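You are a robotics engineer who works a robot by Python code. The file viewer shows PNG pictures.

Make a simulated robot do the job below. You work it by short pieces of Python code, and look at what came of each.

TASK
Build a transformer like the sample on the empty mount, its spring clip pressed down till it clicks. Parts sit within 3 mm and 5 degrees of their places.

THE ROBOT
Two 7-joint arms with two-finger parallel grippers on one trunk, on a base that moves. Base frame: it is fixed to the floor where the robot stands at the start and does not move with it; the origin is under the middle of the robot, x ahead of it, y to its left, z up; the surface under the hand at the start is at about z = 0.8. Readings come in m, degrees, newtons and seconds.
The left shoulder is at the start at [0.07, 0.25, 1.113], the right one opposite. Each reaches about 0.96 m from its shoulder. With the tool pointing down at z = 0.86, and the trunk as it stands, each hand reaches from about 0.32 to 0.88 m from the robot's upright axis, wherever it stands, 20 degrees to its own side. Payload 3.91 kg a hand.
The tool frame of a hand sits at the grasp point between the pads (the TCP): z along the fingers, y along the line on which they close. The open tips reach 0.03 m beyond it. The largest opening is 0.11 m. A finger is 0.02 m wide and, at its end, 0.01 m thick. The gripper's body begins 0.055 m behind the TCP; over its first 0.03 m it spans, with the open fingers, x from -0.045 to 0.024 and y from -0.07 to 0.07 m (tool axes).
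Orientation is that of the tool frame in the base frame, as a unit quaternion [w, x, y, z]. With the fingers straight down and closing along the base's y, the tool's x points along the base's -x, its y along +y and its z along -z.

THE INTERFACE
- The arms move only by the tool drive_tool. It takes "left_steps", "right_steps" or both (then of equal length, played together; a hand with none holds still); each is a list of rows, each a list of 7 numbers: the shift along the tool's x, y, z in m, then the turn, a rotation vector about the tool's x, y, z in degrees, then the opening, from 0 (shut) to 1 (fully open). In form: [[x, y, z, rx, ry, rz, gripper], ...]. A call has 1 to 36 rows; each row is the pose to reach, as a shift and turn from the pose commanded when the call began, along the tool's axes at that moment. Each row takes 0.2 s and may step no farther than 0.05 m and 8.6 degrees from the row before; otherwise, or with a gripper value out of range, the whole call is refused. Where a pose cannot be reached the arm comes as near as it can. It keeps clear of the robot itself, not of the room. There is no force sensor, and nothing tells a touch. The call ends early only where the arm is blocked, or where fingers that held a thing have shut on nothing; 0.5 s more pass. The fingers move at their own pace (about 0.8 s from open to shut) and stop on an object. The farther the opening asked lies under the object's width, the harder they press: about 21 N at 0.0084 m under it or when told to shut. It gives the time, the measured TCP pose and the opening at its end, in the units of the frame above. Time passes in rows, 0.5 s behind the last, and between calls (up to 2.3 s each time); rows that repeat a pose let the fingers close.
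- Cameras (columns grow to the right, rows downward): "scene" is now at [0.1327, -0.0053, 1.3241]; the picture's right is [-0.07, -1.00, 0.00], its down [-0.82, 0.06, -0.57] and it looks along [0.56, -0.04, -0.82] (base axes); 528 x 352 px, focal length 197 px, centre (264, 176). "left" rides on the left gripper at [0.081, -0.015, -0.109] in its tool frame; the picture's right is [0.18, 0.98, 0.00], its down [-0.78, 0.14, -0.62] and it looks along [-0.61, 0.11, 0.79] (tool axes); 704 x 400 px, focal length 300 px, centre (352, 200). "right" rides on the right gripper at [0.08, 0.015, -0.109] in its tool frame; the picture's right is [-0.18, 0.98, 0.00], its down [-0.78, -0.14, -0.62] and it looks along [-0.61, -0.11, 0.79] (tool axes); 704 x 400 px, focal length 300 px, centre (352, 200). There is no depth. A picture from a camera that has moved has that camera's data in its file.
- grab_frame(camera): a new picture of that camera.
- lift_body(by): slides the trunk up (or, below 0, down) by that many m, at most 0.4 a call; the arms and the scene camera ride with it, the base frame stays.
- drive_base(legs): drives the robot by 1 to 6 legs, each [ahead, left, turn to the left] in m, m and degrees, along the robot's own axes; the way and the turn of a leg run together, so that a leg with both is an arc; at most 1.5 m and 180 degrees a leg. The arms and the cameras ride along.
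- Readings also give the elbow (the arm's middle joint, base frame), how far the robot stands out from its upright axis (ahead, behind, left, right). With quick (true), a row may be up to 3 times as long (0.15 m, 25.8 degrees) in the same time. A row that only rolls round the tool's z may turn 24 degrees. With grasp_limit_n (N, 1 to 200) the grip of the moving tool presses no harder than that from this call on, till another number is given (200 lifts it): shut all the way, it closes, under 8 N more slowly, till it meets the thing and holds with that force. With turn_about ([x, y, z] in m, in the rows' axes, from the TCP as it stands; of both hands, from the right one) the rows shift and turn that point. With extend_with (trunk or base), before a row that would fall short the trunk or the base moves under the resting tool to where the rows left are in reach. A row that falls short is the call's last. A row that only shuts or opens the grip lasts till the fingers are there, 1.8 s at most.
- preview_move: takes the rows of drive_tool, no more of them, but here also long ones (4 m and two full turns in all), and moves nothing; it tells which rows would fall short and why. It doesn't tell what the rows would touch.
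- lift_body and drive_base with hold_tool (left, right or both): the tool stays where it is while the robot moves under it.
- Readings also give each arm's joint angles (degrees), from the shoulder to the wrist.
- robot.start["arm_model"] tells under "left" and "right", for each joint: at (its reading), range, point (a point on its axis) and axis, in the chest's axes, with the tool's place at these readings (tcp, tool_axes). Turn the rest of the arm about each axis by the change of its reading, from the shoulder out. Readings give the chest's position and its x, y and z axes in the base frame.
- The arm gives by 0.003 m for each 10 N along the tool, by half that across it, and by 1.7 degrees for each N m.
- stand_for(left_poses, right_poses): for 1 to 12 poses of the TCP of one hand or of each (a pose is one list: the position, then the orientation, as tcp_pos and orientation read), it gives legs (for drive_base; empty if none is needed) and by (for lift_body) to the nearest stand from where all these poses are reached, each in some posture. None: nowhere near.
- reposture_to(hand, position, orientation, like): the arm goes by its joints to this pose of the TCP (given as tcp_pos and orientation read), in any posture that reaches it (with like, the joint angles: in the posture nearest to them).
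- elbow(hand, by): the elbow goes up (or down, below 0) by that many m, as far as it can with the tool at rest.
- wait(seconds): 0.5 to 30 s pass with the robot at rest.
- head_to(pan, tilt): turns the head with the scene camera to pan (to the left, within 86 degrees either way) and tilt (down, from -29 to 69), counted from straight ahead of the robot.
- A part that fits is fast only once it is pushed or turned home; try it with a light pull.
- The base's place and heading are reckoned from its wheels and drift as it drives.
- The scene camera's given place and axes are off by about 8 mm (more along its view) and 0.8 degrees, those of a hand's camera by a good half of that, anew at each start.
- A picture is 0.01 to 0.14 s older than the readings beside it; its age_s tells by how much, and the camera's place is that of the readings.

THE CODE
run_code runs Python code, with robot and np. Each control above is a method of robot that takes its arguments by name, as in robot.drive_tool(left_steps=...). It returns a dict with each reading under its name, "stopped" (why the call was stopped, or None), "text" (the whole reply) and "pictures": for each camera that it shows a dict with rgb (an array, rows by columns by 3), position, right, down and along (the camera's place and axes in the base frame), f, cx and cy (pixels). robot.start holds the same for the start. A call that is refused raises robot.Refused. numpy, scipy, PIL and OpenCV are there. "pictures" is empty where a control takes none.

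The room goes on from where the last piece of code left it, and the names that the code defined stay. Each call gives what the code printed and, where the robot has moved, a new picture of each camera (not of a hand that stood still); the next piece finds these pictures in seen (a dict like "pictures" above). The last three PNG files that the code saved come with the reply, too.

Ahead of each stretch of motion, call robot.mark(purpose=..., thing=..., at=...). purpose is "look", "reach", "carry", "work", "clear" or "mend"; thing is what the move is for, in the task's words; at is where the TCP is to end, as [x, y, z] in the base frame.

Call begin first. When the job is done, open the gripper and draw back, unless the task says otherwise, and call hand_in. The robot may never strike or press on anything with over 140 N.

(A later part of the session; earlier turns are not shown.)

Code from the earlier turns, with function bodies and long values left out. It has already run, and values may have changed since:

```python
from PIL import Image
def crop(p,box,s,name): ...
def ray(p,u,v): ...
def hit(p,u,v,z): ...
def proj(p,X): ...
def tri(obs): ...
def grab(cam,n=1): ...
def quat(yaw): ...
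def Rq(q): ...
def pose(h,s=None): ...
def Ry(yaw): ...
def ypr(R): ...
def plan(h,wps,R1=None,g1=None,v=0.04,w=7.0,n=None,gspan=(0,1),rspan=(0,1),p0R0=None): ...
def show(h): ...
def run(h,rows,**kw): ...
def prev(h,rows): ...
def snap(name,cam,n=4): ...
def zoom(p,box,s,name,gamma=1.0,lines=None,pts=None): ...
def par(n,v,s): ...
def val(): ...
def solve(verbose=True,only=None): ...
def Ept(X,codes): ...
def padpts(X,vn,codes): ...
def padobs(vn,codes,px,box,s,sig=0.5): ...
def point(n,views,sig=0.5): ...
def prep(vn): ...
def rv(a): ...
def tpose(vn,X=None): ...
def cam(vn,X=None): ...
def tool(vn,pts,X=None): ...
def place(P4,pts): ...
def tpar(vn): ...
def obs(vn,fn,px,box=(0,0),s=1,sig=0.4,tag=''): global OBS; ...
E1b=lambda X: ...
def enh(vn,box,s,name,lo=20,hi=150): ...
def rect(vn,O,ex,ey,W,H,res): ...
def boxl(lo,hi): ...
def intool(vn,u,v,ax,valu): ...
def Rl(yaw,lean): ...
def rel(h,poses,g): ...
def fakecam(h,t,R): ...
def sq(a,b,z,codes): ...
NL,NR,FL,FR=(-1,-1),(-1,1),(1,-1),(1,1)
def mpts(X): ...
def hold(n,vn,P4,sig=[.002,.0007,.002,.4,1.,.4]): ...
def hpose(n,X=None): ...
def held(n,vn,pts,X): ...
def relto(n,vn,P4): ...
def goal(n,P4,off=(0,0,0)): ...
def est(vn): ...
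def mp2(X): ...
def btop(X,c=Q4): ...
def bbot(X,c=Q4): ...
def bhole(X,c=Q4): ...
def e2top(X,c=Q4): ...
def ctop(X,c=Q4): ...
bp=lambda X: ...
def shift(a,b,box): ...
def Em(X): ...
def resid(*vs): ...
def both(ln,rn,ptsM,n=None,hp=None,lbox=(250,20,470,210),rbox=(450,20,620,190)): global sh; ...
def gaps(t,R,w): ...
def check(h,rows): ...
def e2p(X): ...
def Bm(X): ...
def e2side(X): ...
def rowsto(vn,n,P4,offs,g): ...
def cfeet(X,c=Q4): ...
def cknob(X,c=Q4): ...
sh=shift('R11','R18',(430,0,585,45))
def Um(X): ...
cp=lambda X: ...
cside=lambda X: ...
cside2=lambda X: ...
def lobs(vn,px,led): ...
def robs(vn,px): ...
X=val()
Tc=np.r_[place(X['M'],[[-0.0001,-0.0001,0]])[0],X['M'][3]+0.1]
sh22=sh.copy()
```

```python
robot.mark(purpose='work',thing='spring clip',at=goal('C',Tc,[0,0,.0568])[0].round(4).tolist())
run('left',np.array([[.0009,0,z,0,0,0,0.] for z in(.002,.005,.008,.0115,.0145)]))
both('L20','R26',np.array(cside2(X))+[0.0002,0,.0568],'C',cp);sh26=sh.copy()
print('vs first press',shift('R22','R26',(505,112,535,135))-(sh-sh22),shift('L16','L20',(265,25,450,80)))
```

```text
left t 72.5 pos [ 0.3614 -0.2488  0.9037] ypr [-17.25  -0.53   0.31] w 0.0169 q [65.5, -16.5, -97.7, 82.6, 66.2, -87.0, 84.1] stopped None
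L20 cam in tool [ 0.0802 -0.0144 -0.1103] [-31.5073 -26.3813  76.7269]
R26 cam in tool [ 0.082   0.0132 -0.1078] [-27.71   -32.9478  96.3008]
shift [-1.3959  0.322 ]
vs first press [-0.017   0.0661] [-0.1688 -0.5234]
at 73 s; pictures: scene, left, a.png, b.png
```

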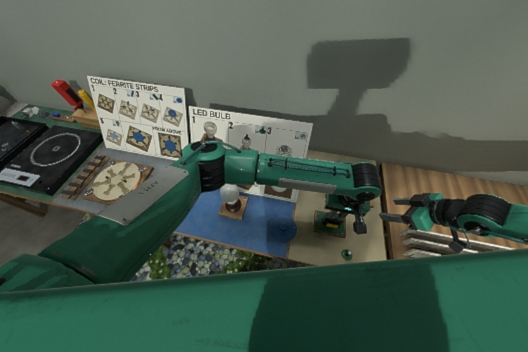

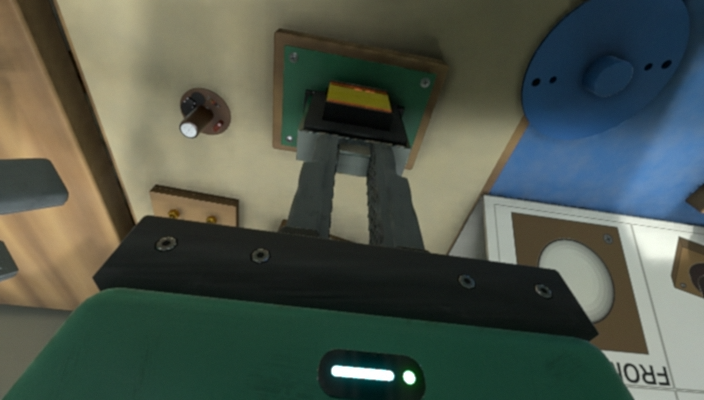

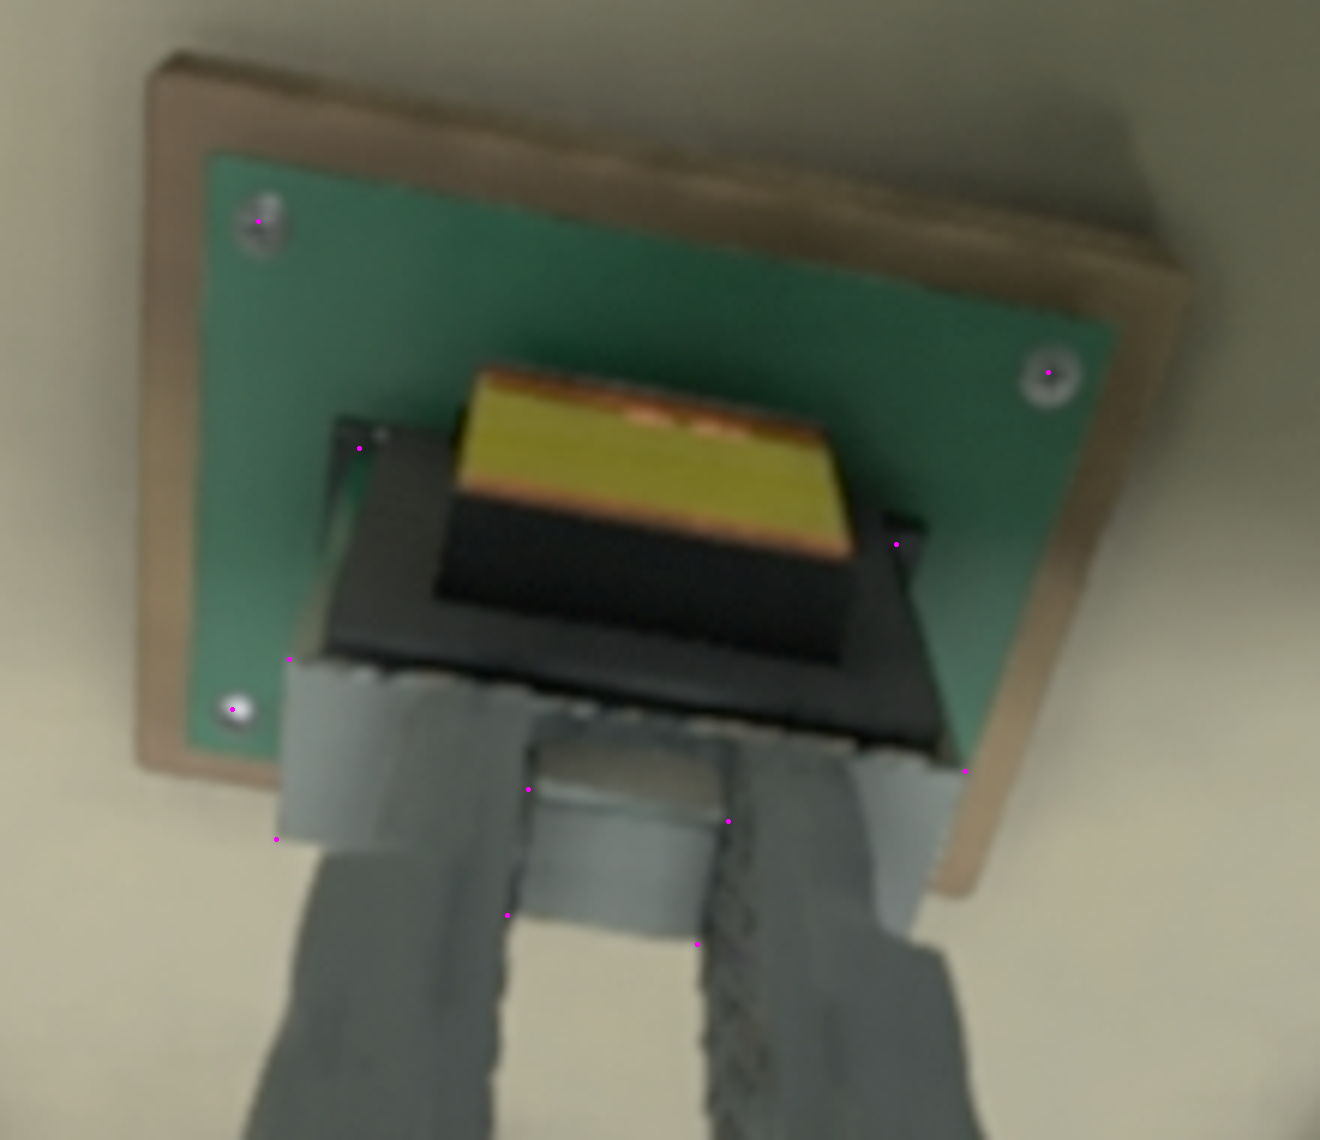

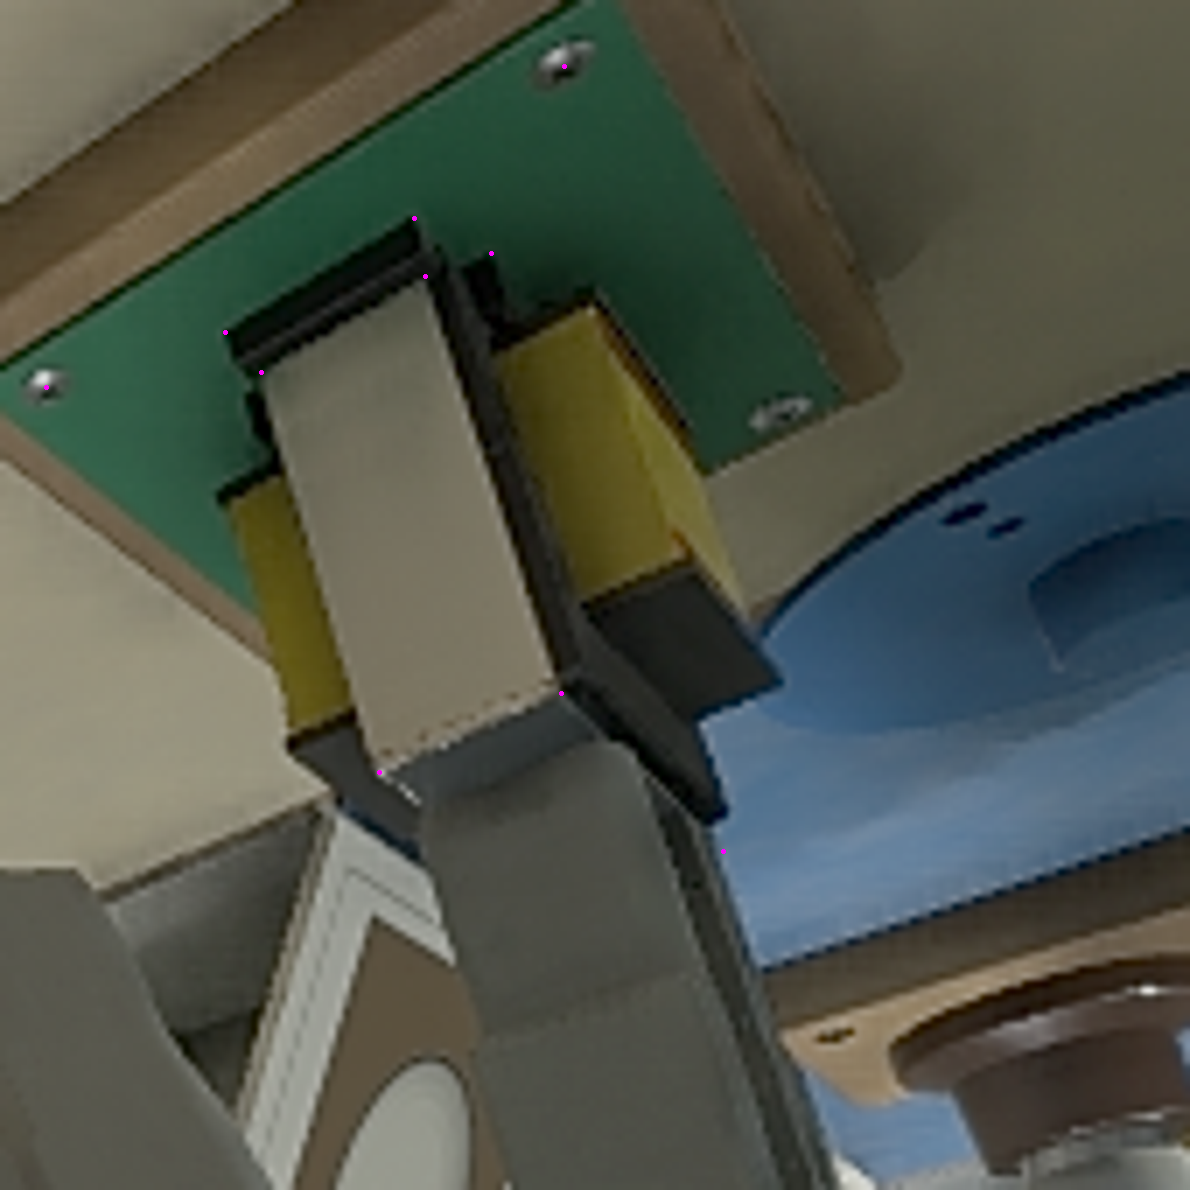

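```python
run('left',np.array([[0,0,z,0,0,0,0.] for z in(-.0045,-.008,-.0095,-.0103)]))
both('L21','R27',np.array(cside2(X))+[0.0002,0,.0568],'C',cp)
print('clip top in right cam',shift('R26','R27',(505,112,535,135))-(sh-sh26),'left cam mount',shift('L20','L21',(265,25,450,80)))
```

```text
left t 73.4 pos [ 0.3614 -0.2488  0.9037] ypr [-17.25  -0.53   0.31] w 0.0169 q [65.5, -16.3, -97.6, 83.3, 66.1, -87.2, 84.4] stopped None
L21 cam in tool [ 0.0801 -0.0144 -0.1104] [-31.5009 -26.3168  76.7391]
R27 cam in tool [ 0.0809  0.0146 -0.11  ] [-27.4663 -33.0396  96.1931]
shift [0.8051 0.7199]
Traceback (most recent call last):
  File "code53", line 4, in <module>
    print('clip top in right cam',shift('R26','R27',(505,112,535,135))-(sh-sh26),'left cam mount',shift('L20','L21',(265,25,450,80)))
                                  ~~~~~^^^^^^^^^^^^^^^^^^^^^^^^^^^^^^^
  File "code32", line 5, in shift
    cc,w=cv2.findTransformECC(hp(g(a)),hp(g(b)),w,cv2.MOTION_TRANSLATION,(3,100,1e-6),None,3); return w[:,2].astype(float)
         ~~~~~~~~~~~~~~~~~~~~^^^^^^^^^^^^^^^^^^^^^^^^^^^^^^^^^^^^^^^^^^^^^^^^^^^^^^^^^^^^^^^^
cv2.error: OpenCV(4.12.0) /io/opencv/modules/video/src/ecc.cpp:589: error: (-7:Iterations do not converge) The algorithm stopped before its convergence. The correlation is going to be minimized. Images may be uncorrelated or non-overlapped in function 'findTransformECC'
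at 73 s; pictures: scene, a.png, b.png
```

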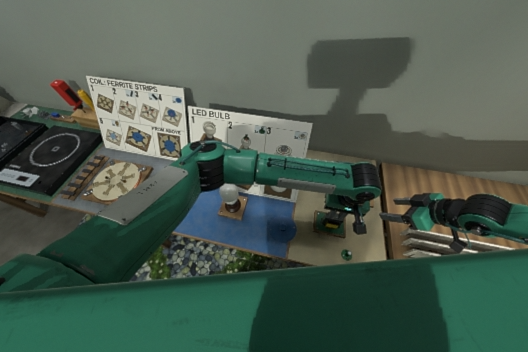

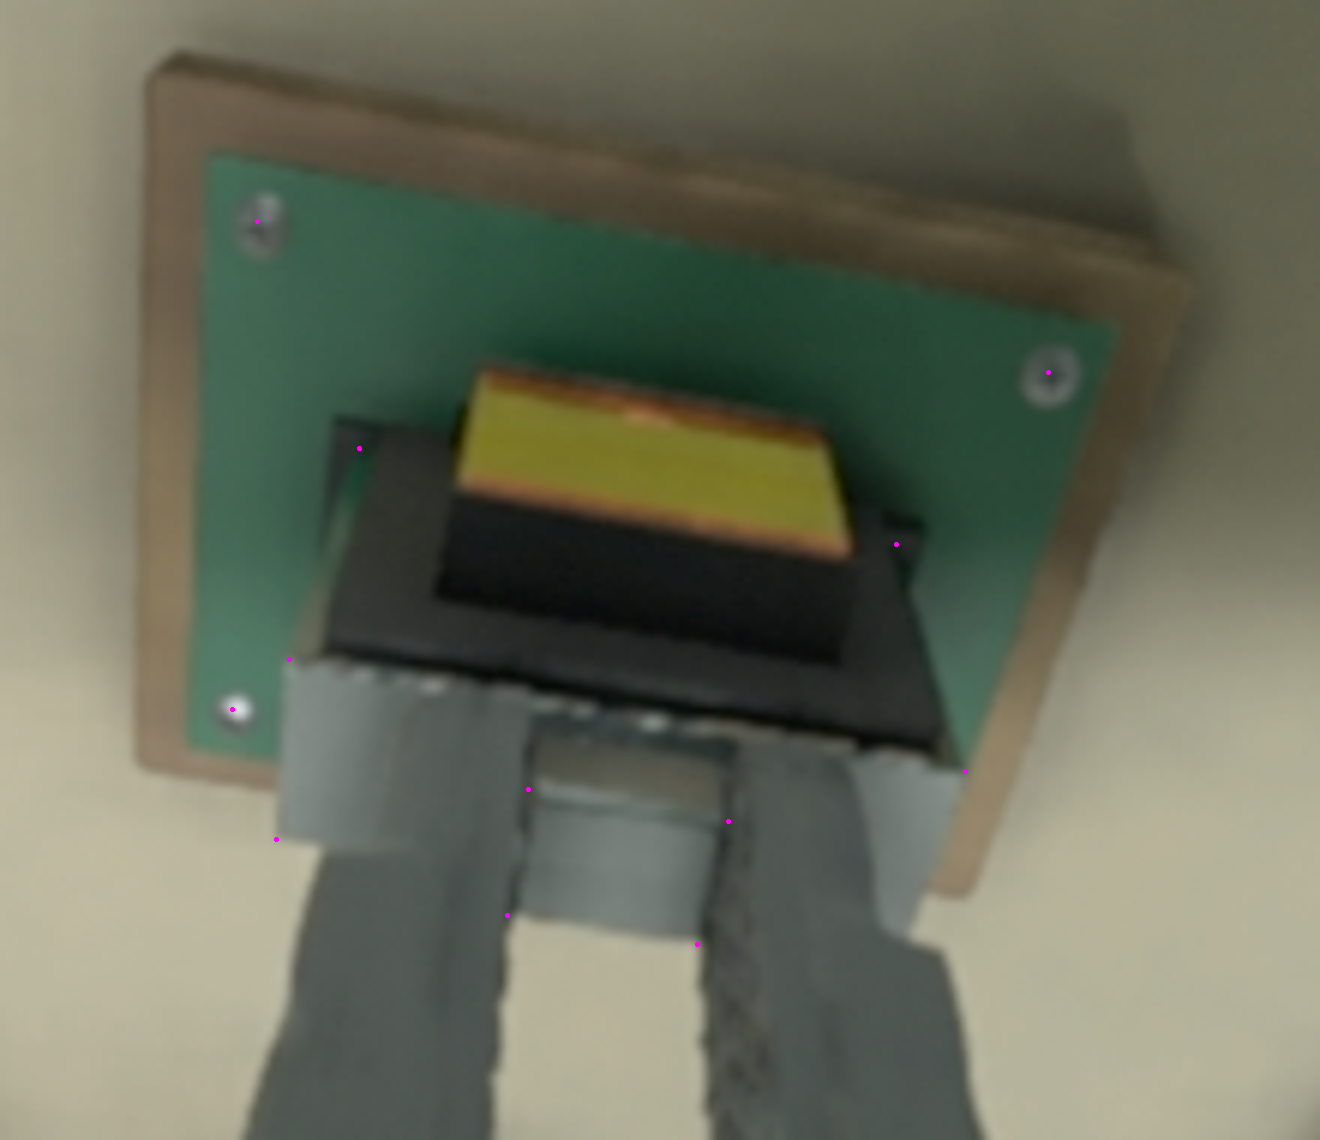

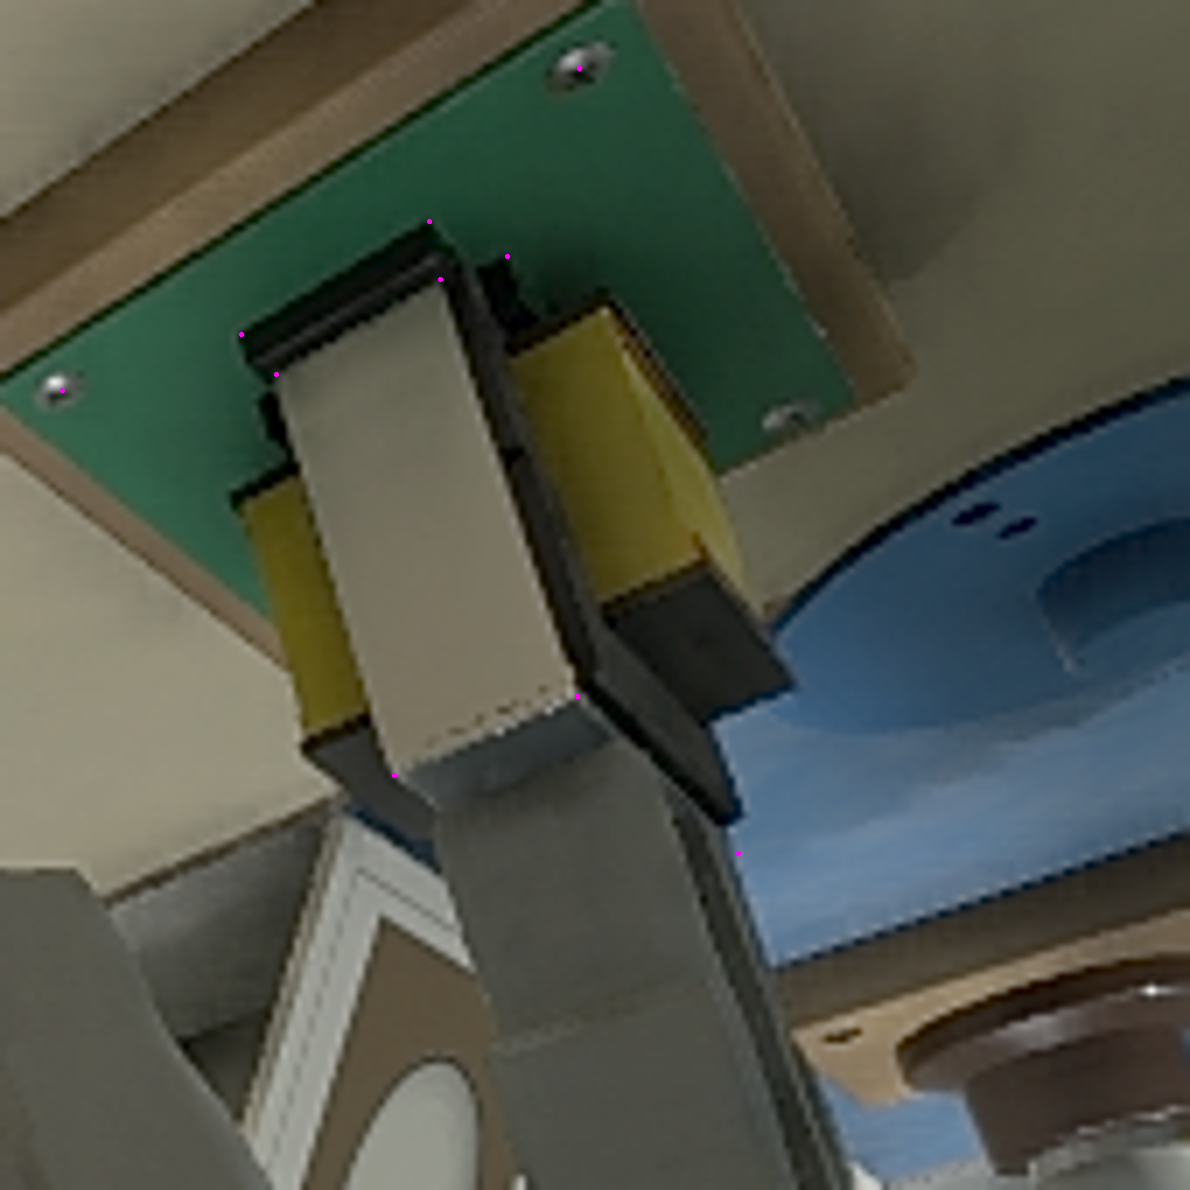

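```python
back=[0.35,-0.12,1.02]
robot.mark(purpose='clear',thing='spring clip',at=back)
run('left',np.array([[0,0,0,0,0,0,0.35]]))
both('L22','R28',np.array(cside2(X))+[0.0002,0,.0568],'C',cp)
```

```text
left t 74.9 pos [ 0.3607 -0.2485  0.9073] ypr [-17.25  -0.27   0.5 ] w 0.038 q [65.7, -16.3, -97.3, 83.3, 66.3, -87.5, 84.4] stopped None
L22 cam in tool [ 0.0797 -0.0146 -0.1089] [-31.3709 -26.5877  76.535 ]
R28 cam in tool [ 0.0809  0.0142 -0.11  ] [-27.5979 -32.9117  96.1392]
shift [-0.2162  0.7505]
at 75 s; pictures: scene, left, a.png, b.png
```

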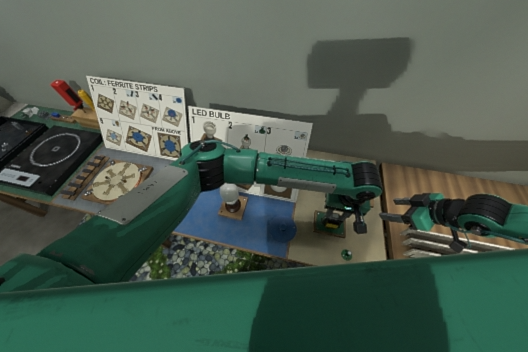

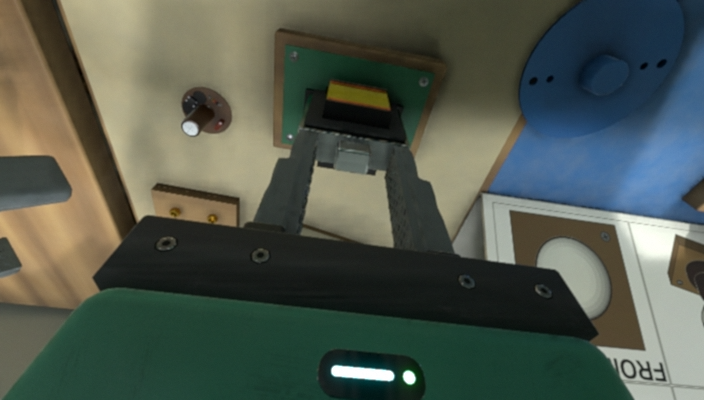

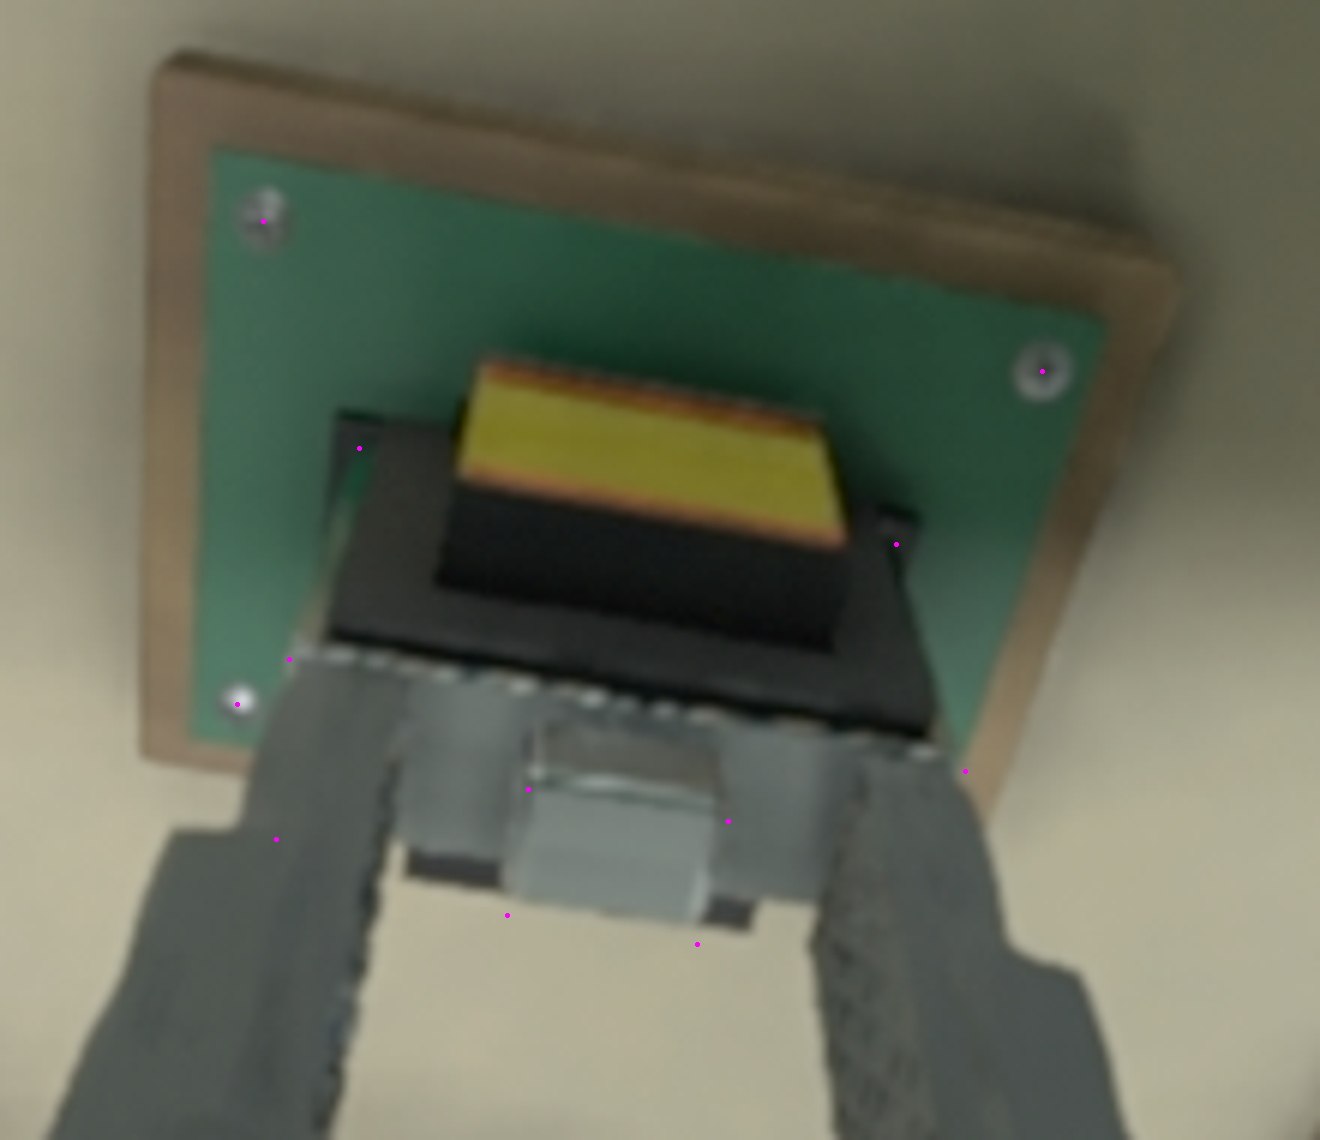

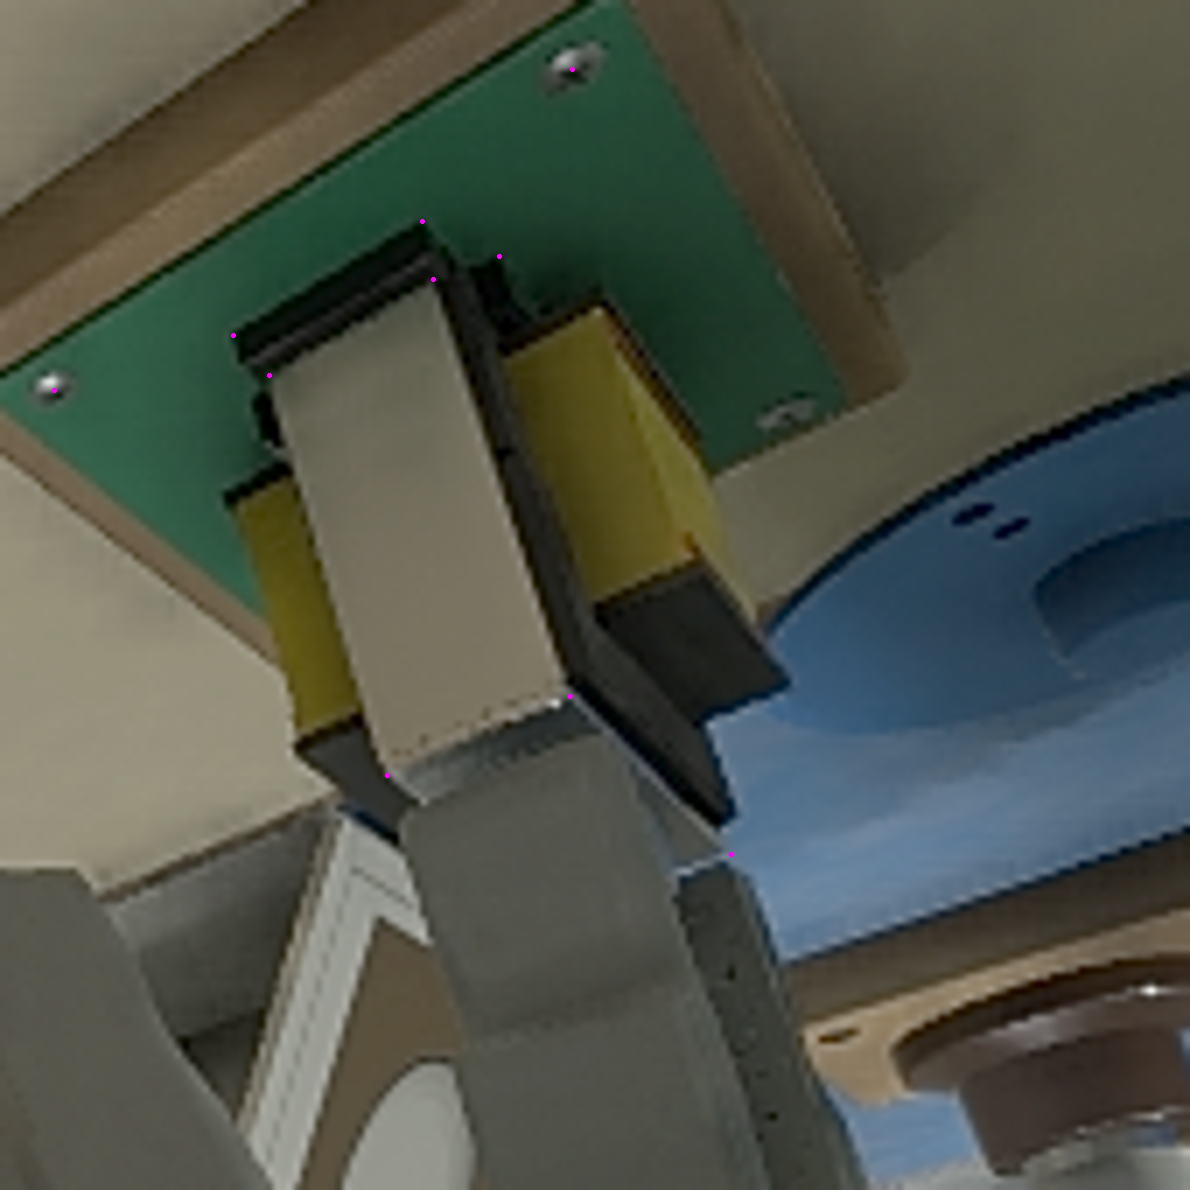

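```python
p0,_=pose('left')
rows=plan('left',[p0+[0,0.003,0.04],back],g1=0.8,gspan=(0.2,1),v=0.04)
check('left',rows);r=prev('left',rows); assert 'every row' in r['text']
run('left',rows)
snap('L23','left',6);snap('R29','right',6);snap('S9','scene',6);X=val();M=X['M']
sh=shift('R11','R29',(430,0,585,45))
ideal=np.vstack([np.array(ctop(X)+cfeet(X,[NL,FL])+cknob(X))+[0,0,X['Cd'][2]],np.array(btop(X,[NL,NR,FL])+bbot(X,[NL,FL]))+[0,0,X['Bd'][2]]])
zoom('R29',(450,20,620,190),6,'b.png',0.65,pts=sh+proj(cam('R11'),place(M,ideal))).rotate(180).save('b.png')
im=Image.new('RGB',(1440,1600));im.paste(zoom('S5',(60,70,420,270),4,'a.png',0.8),(0,0));im.paste(zoom('S9',(60,70,420,270),4,'a.png',0.8),(0,800));im.save('a.png')
```

```text
{'led': (np.float64(0.132), 0), 'coil': (np.float64(0.505), 6), 'bulb': (np.float64(0.156), 6)} 7
7 every row is in reach
left t 76.8 pos [ 0.35   -0.1176  1.021 ] ypr [-17.25  -0.57   0.09] w 0.0885 q [73.6, 0.8, -88.5, 112.4, 74.4, -97.4, 93.0] stopped None
L23 cam in tool [ 0.0807 -0.0144 -0.1096] [-31.6114 -26.4828  76.6569]
R29 cam in tool [ 0.0808  0.0148 -0.1078] [-27.6389 -33.0172  96.1684]
at 77 s; pictures: scene, left, b.png, a.png
```

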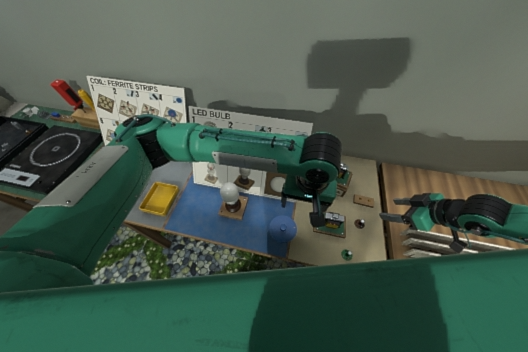

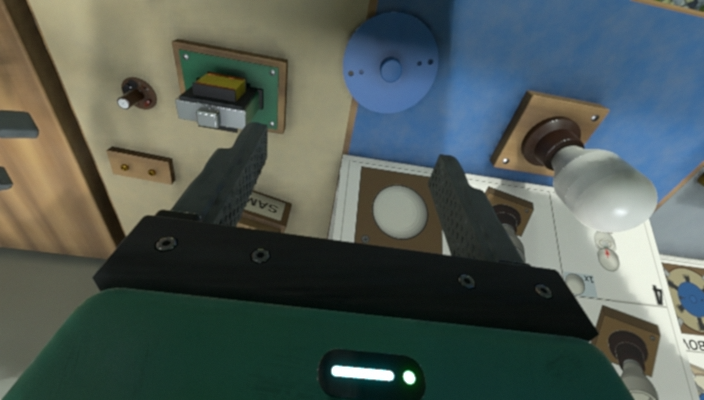

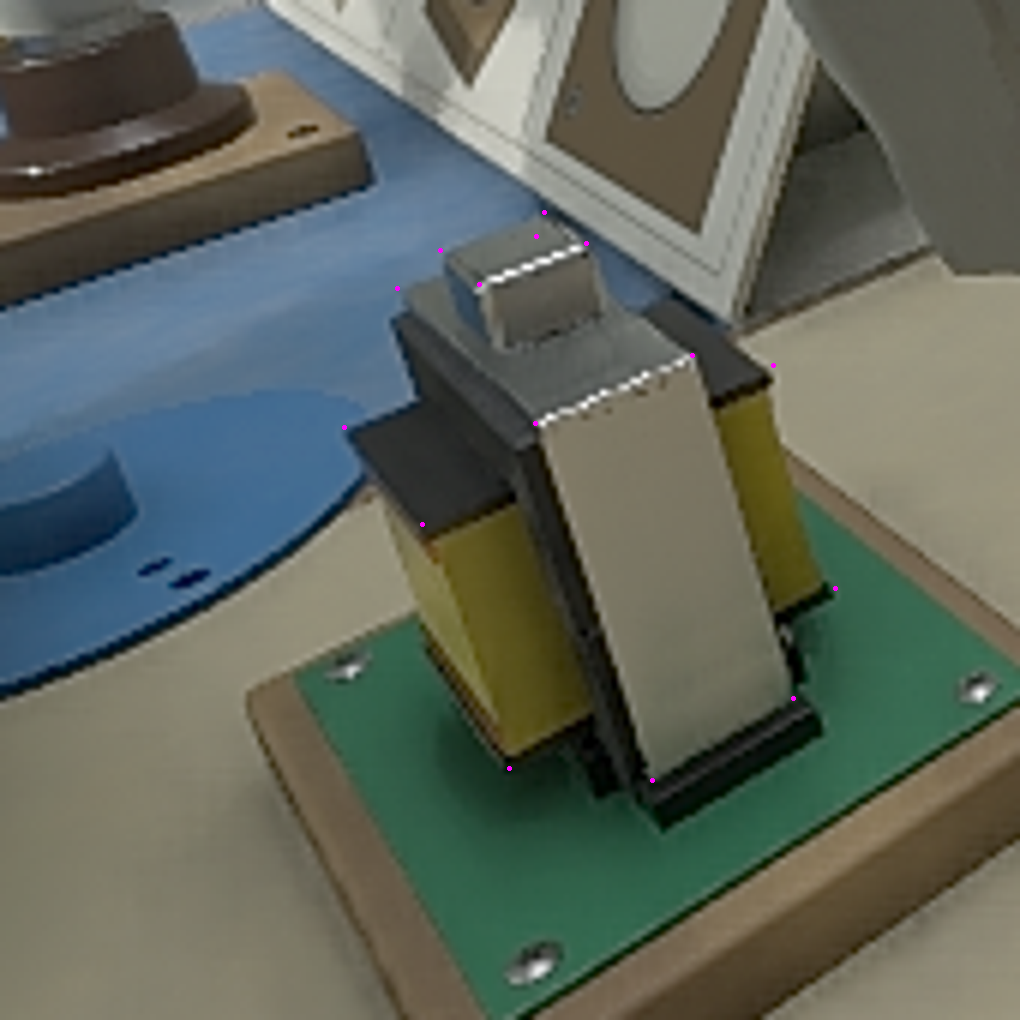

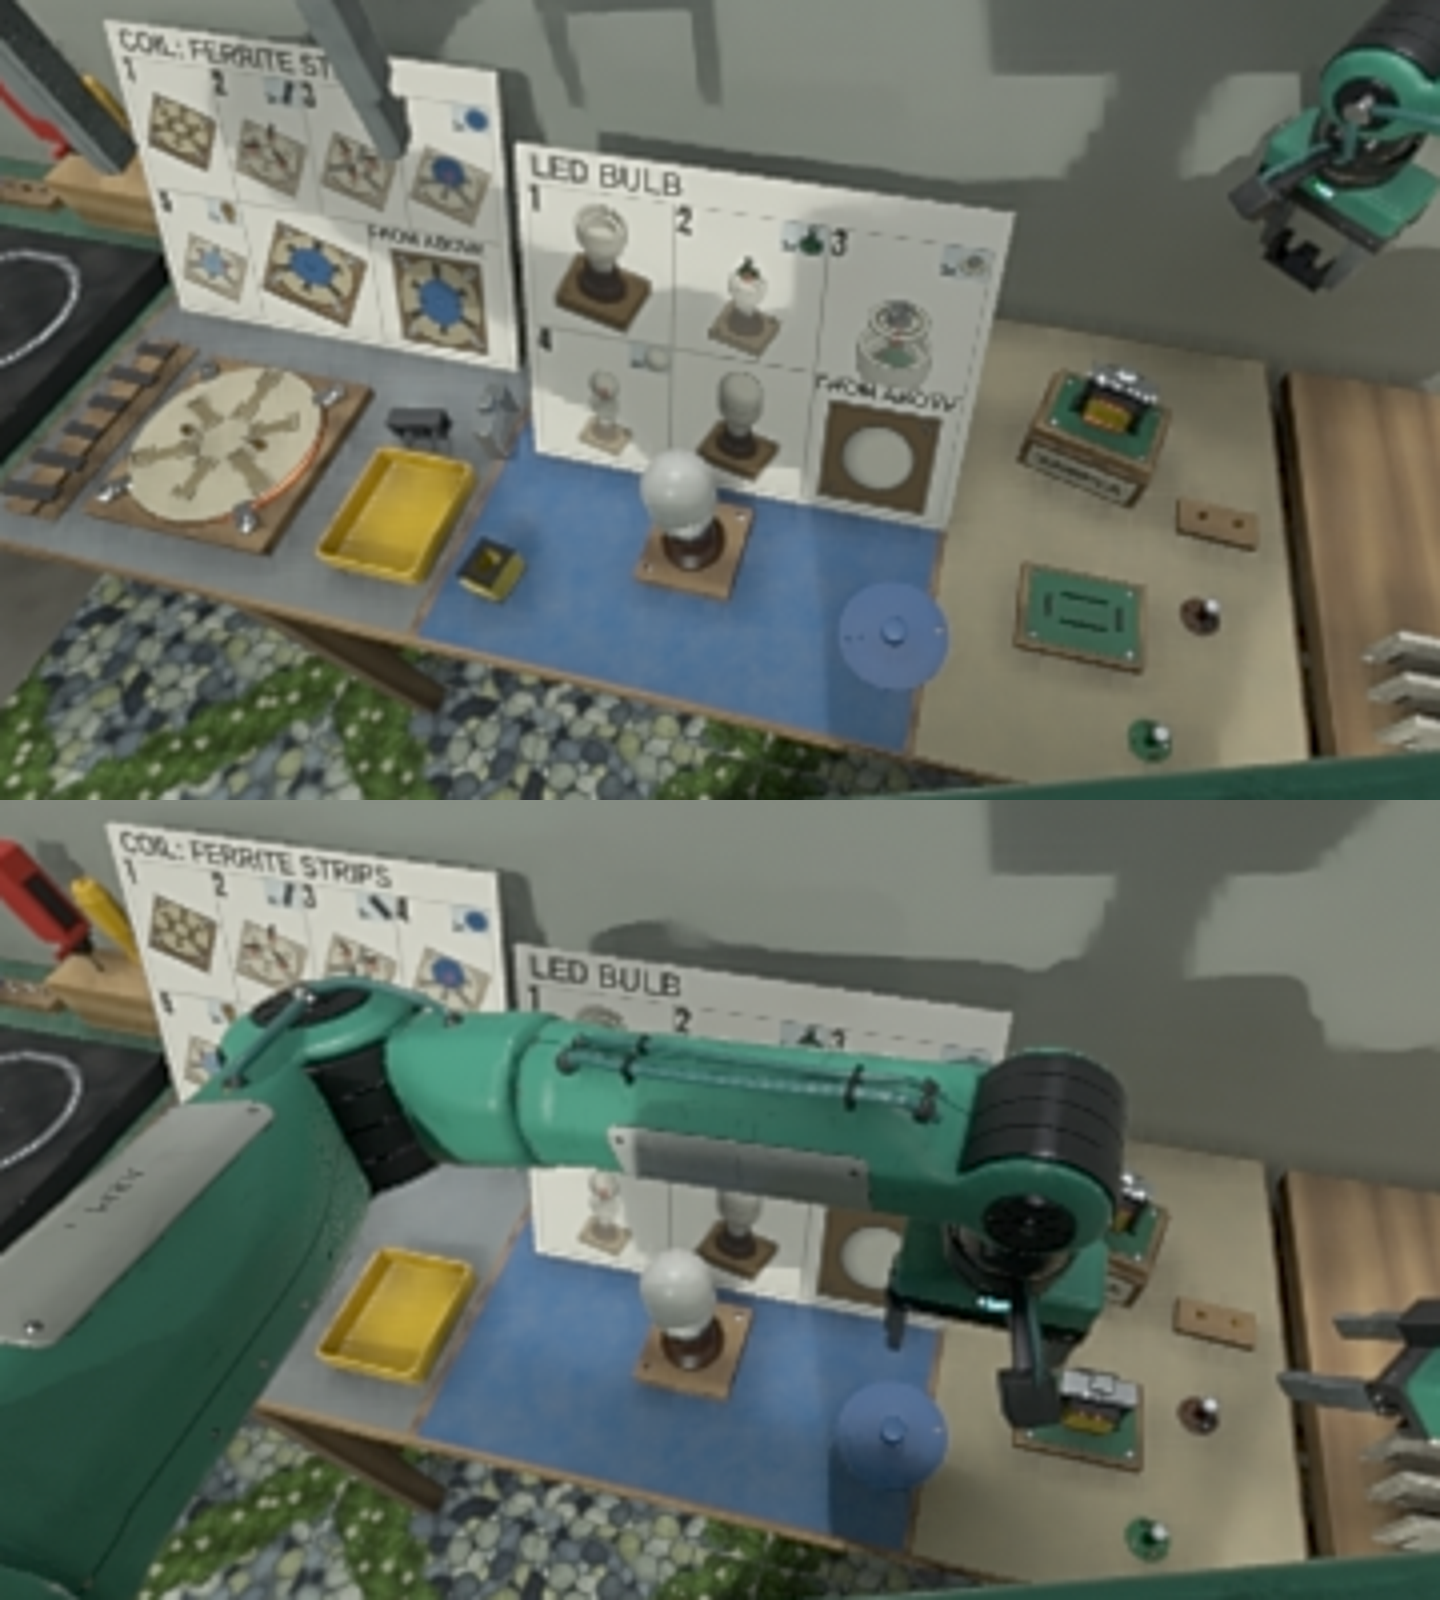

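Request:
hand_in()

```text
Handed in.
```

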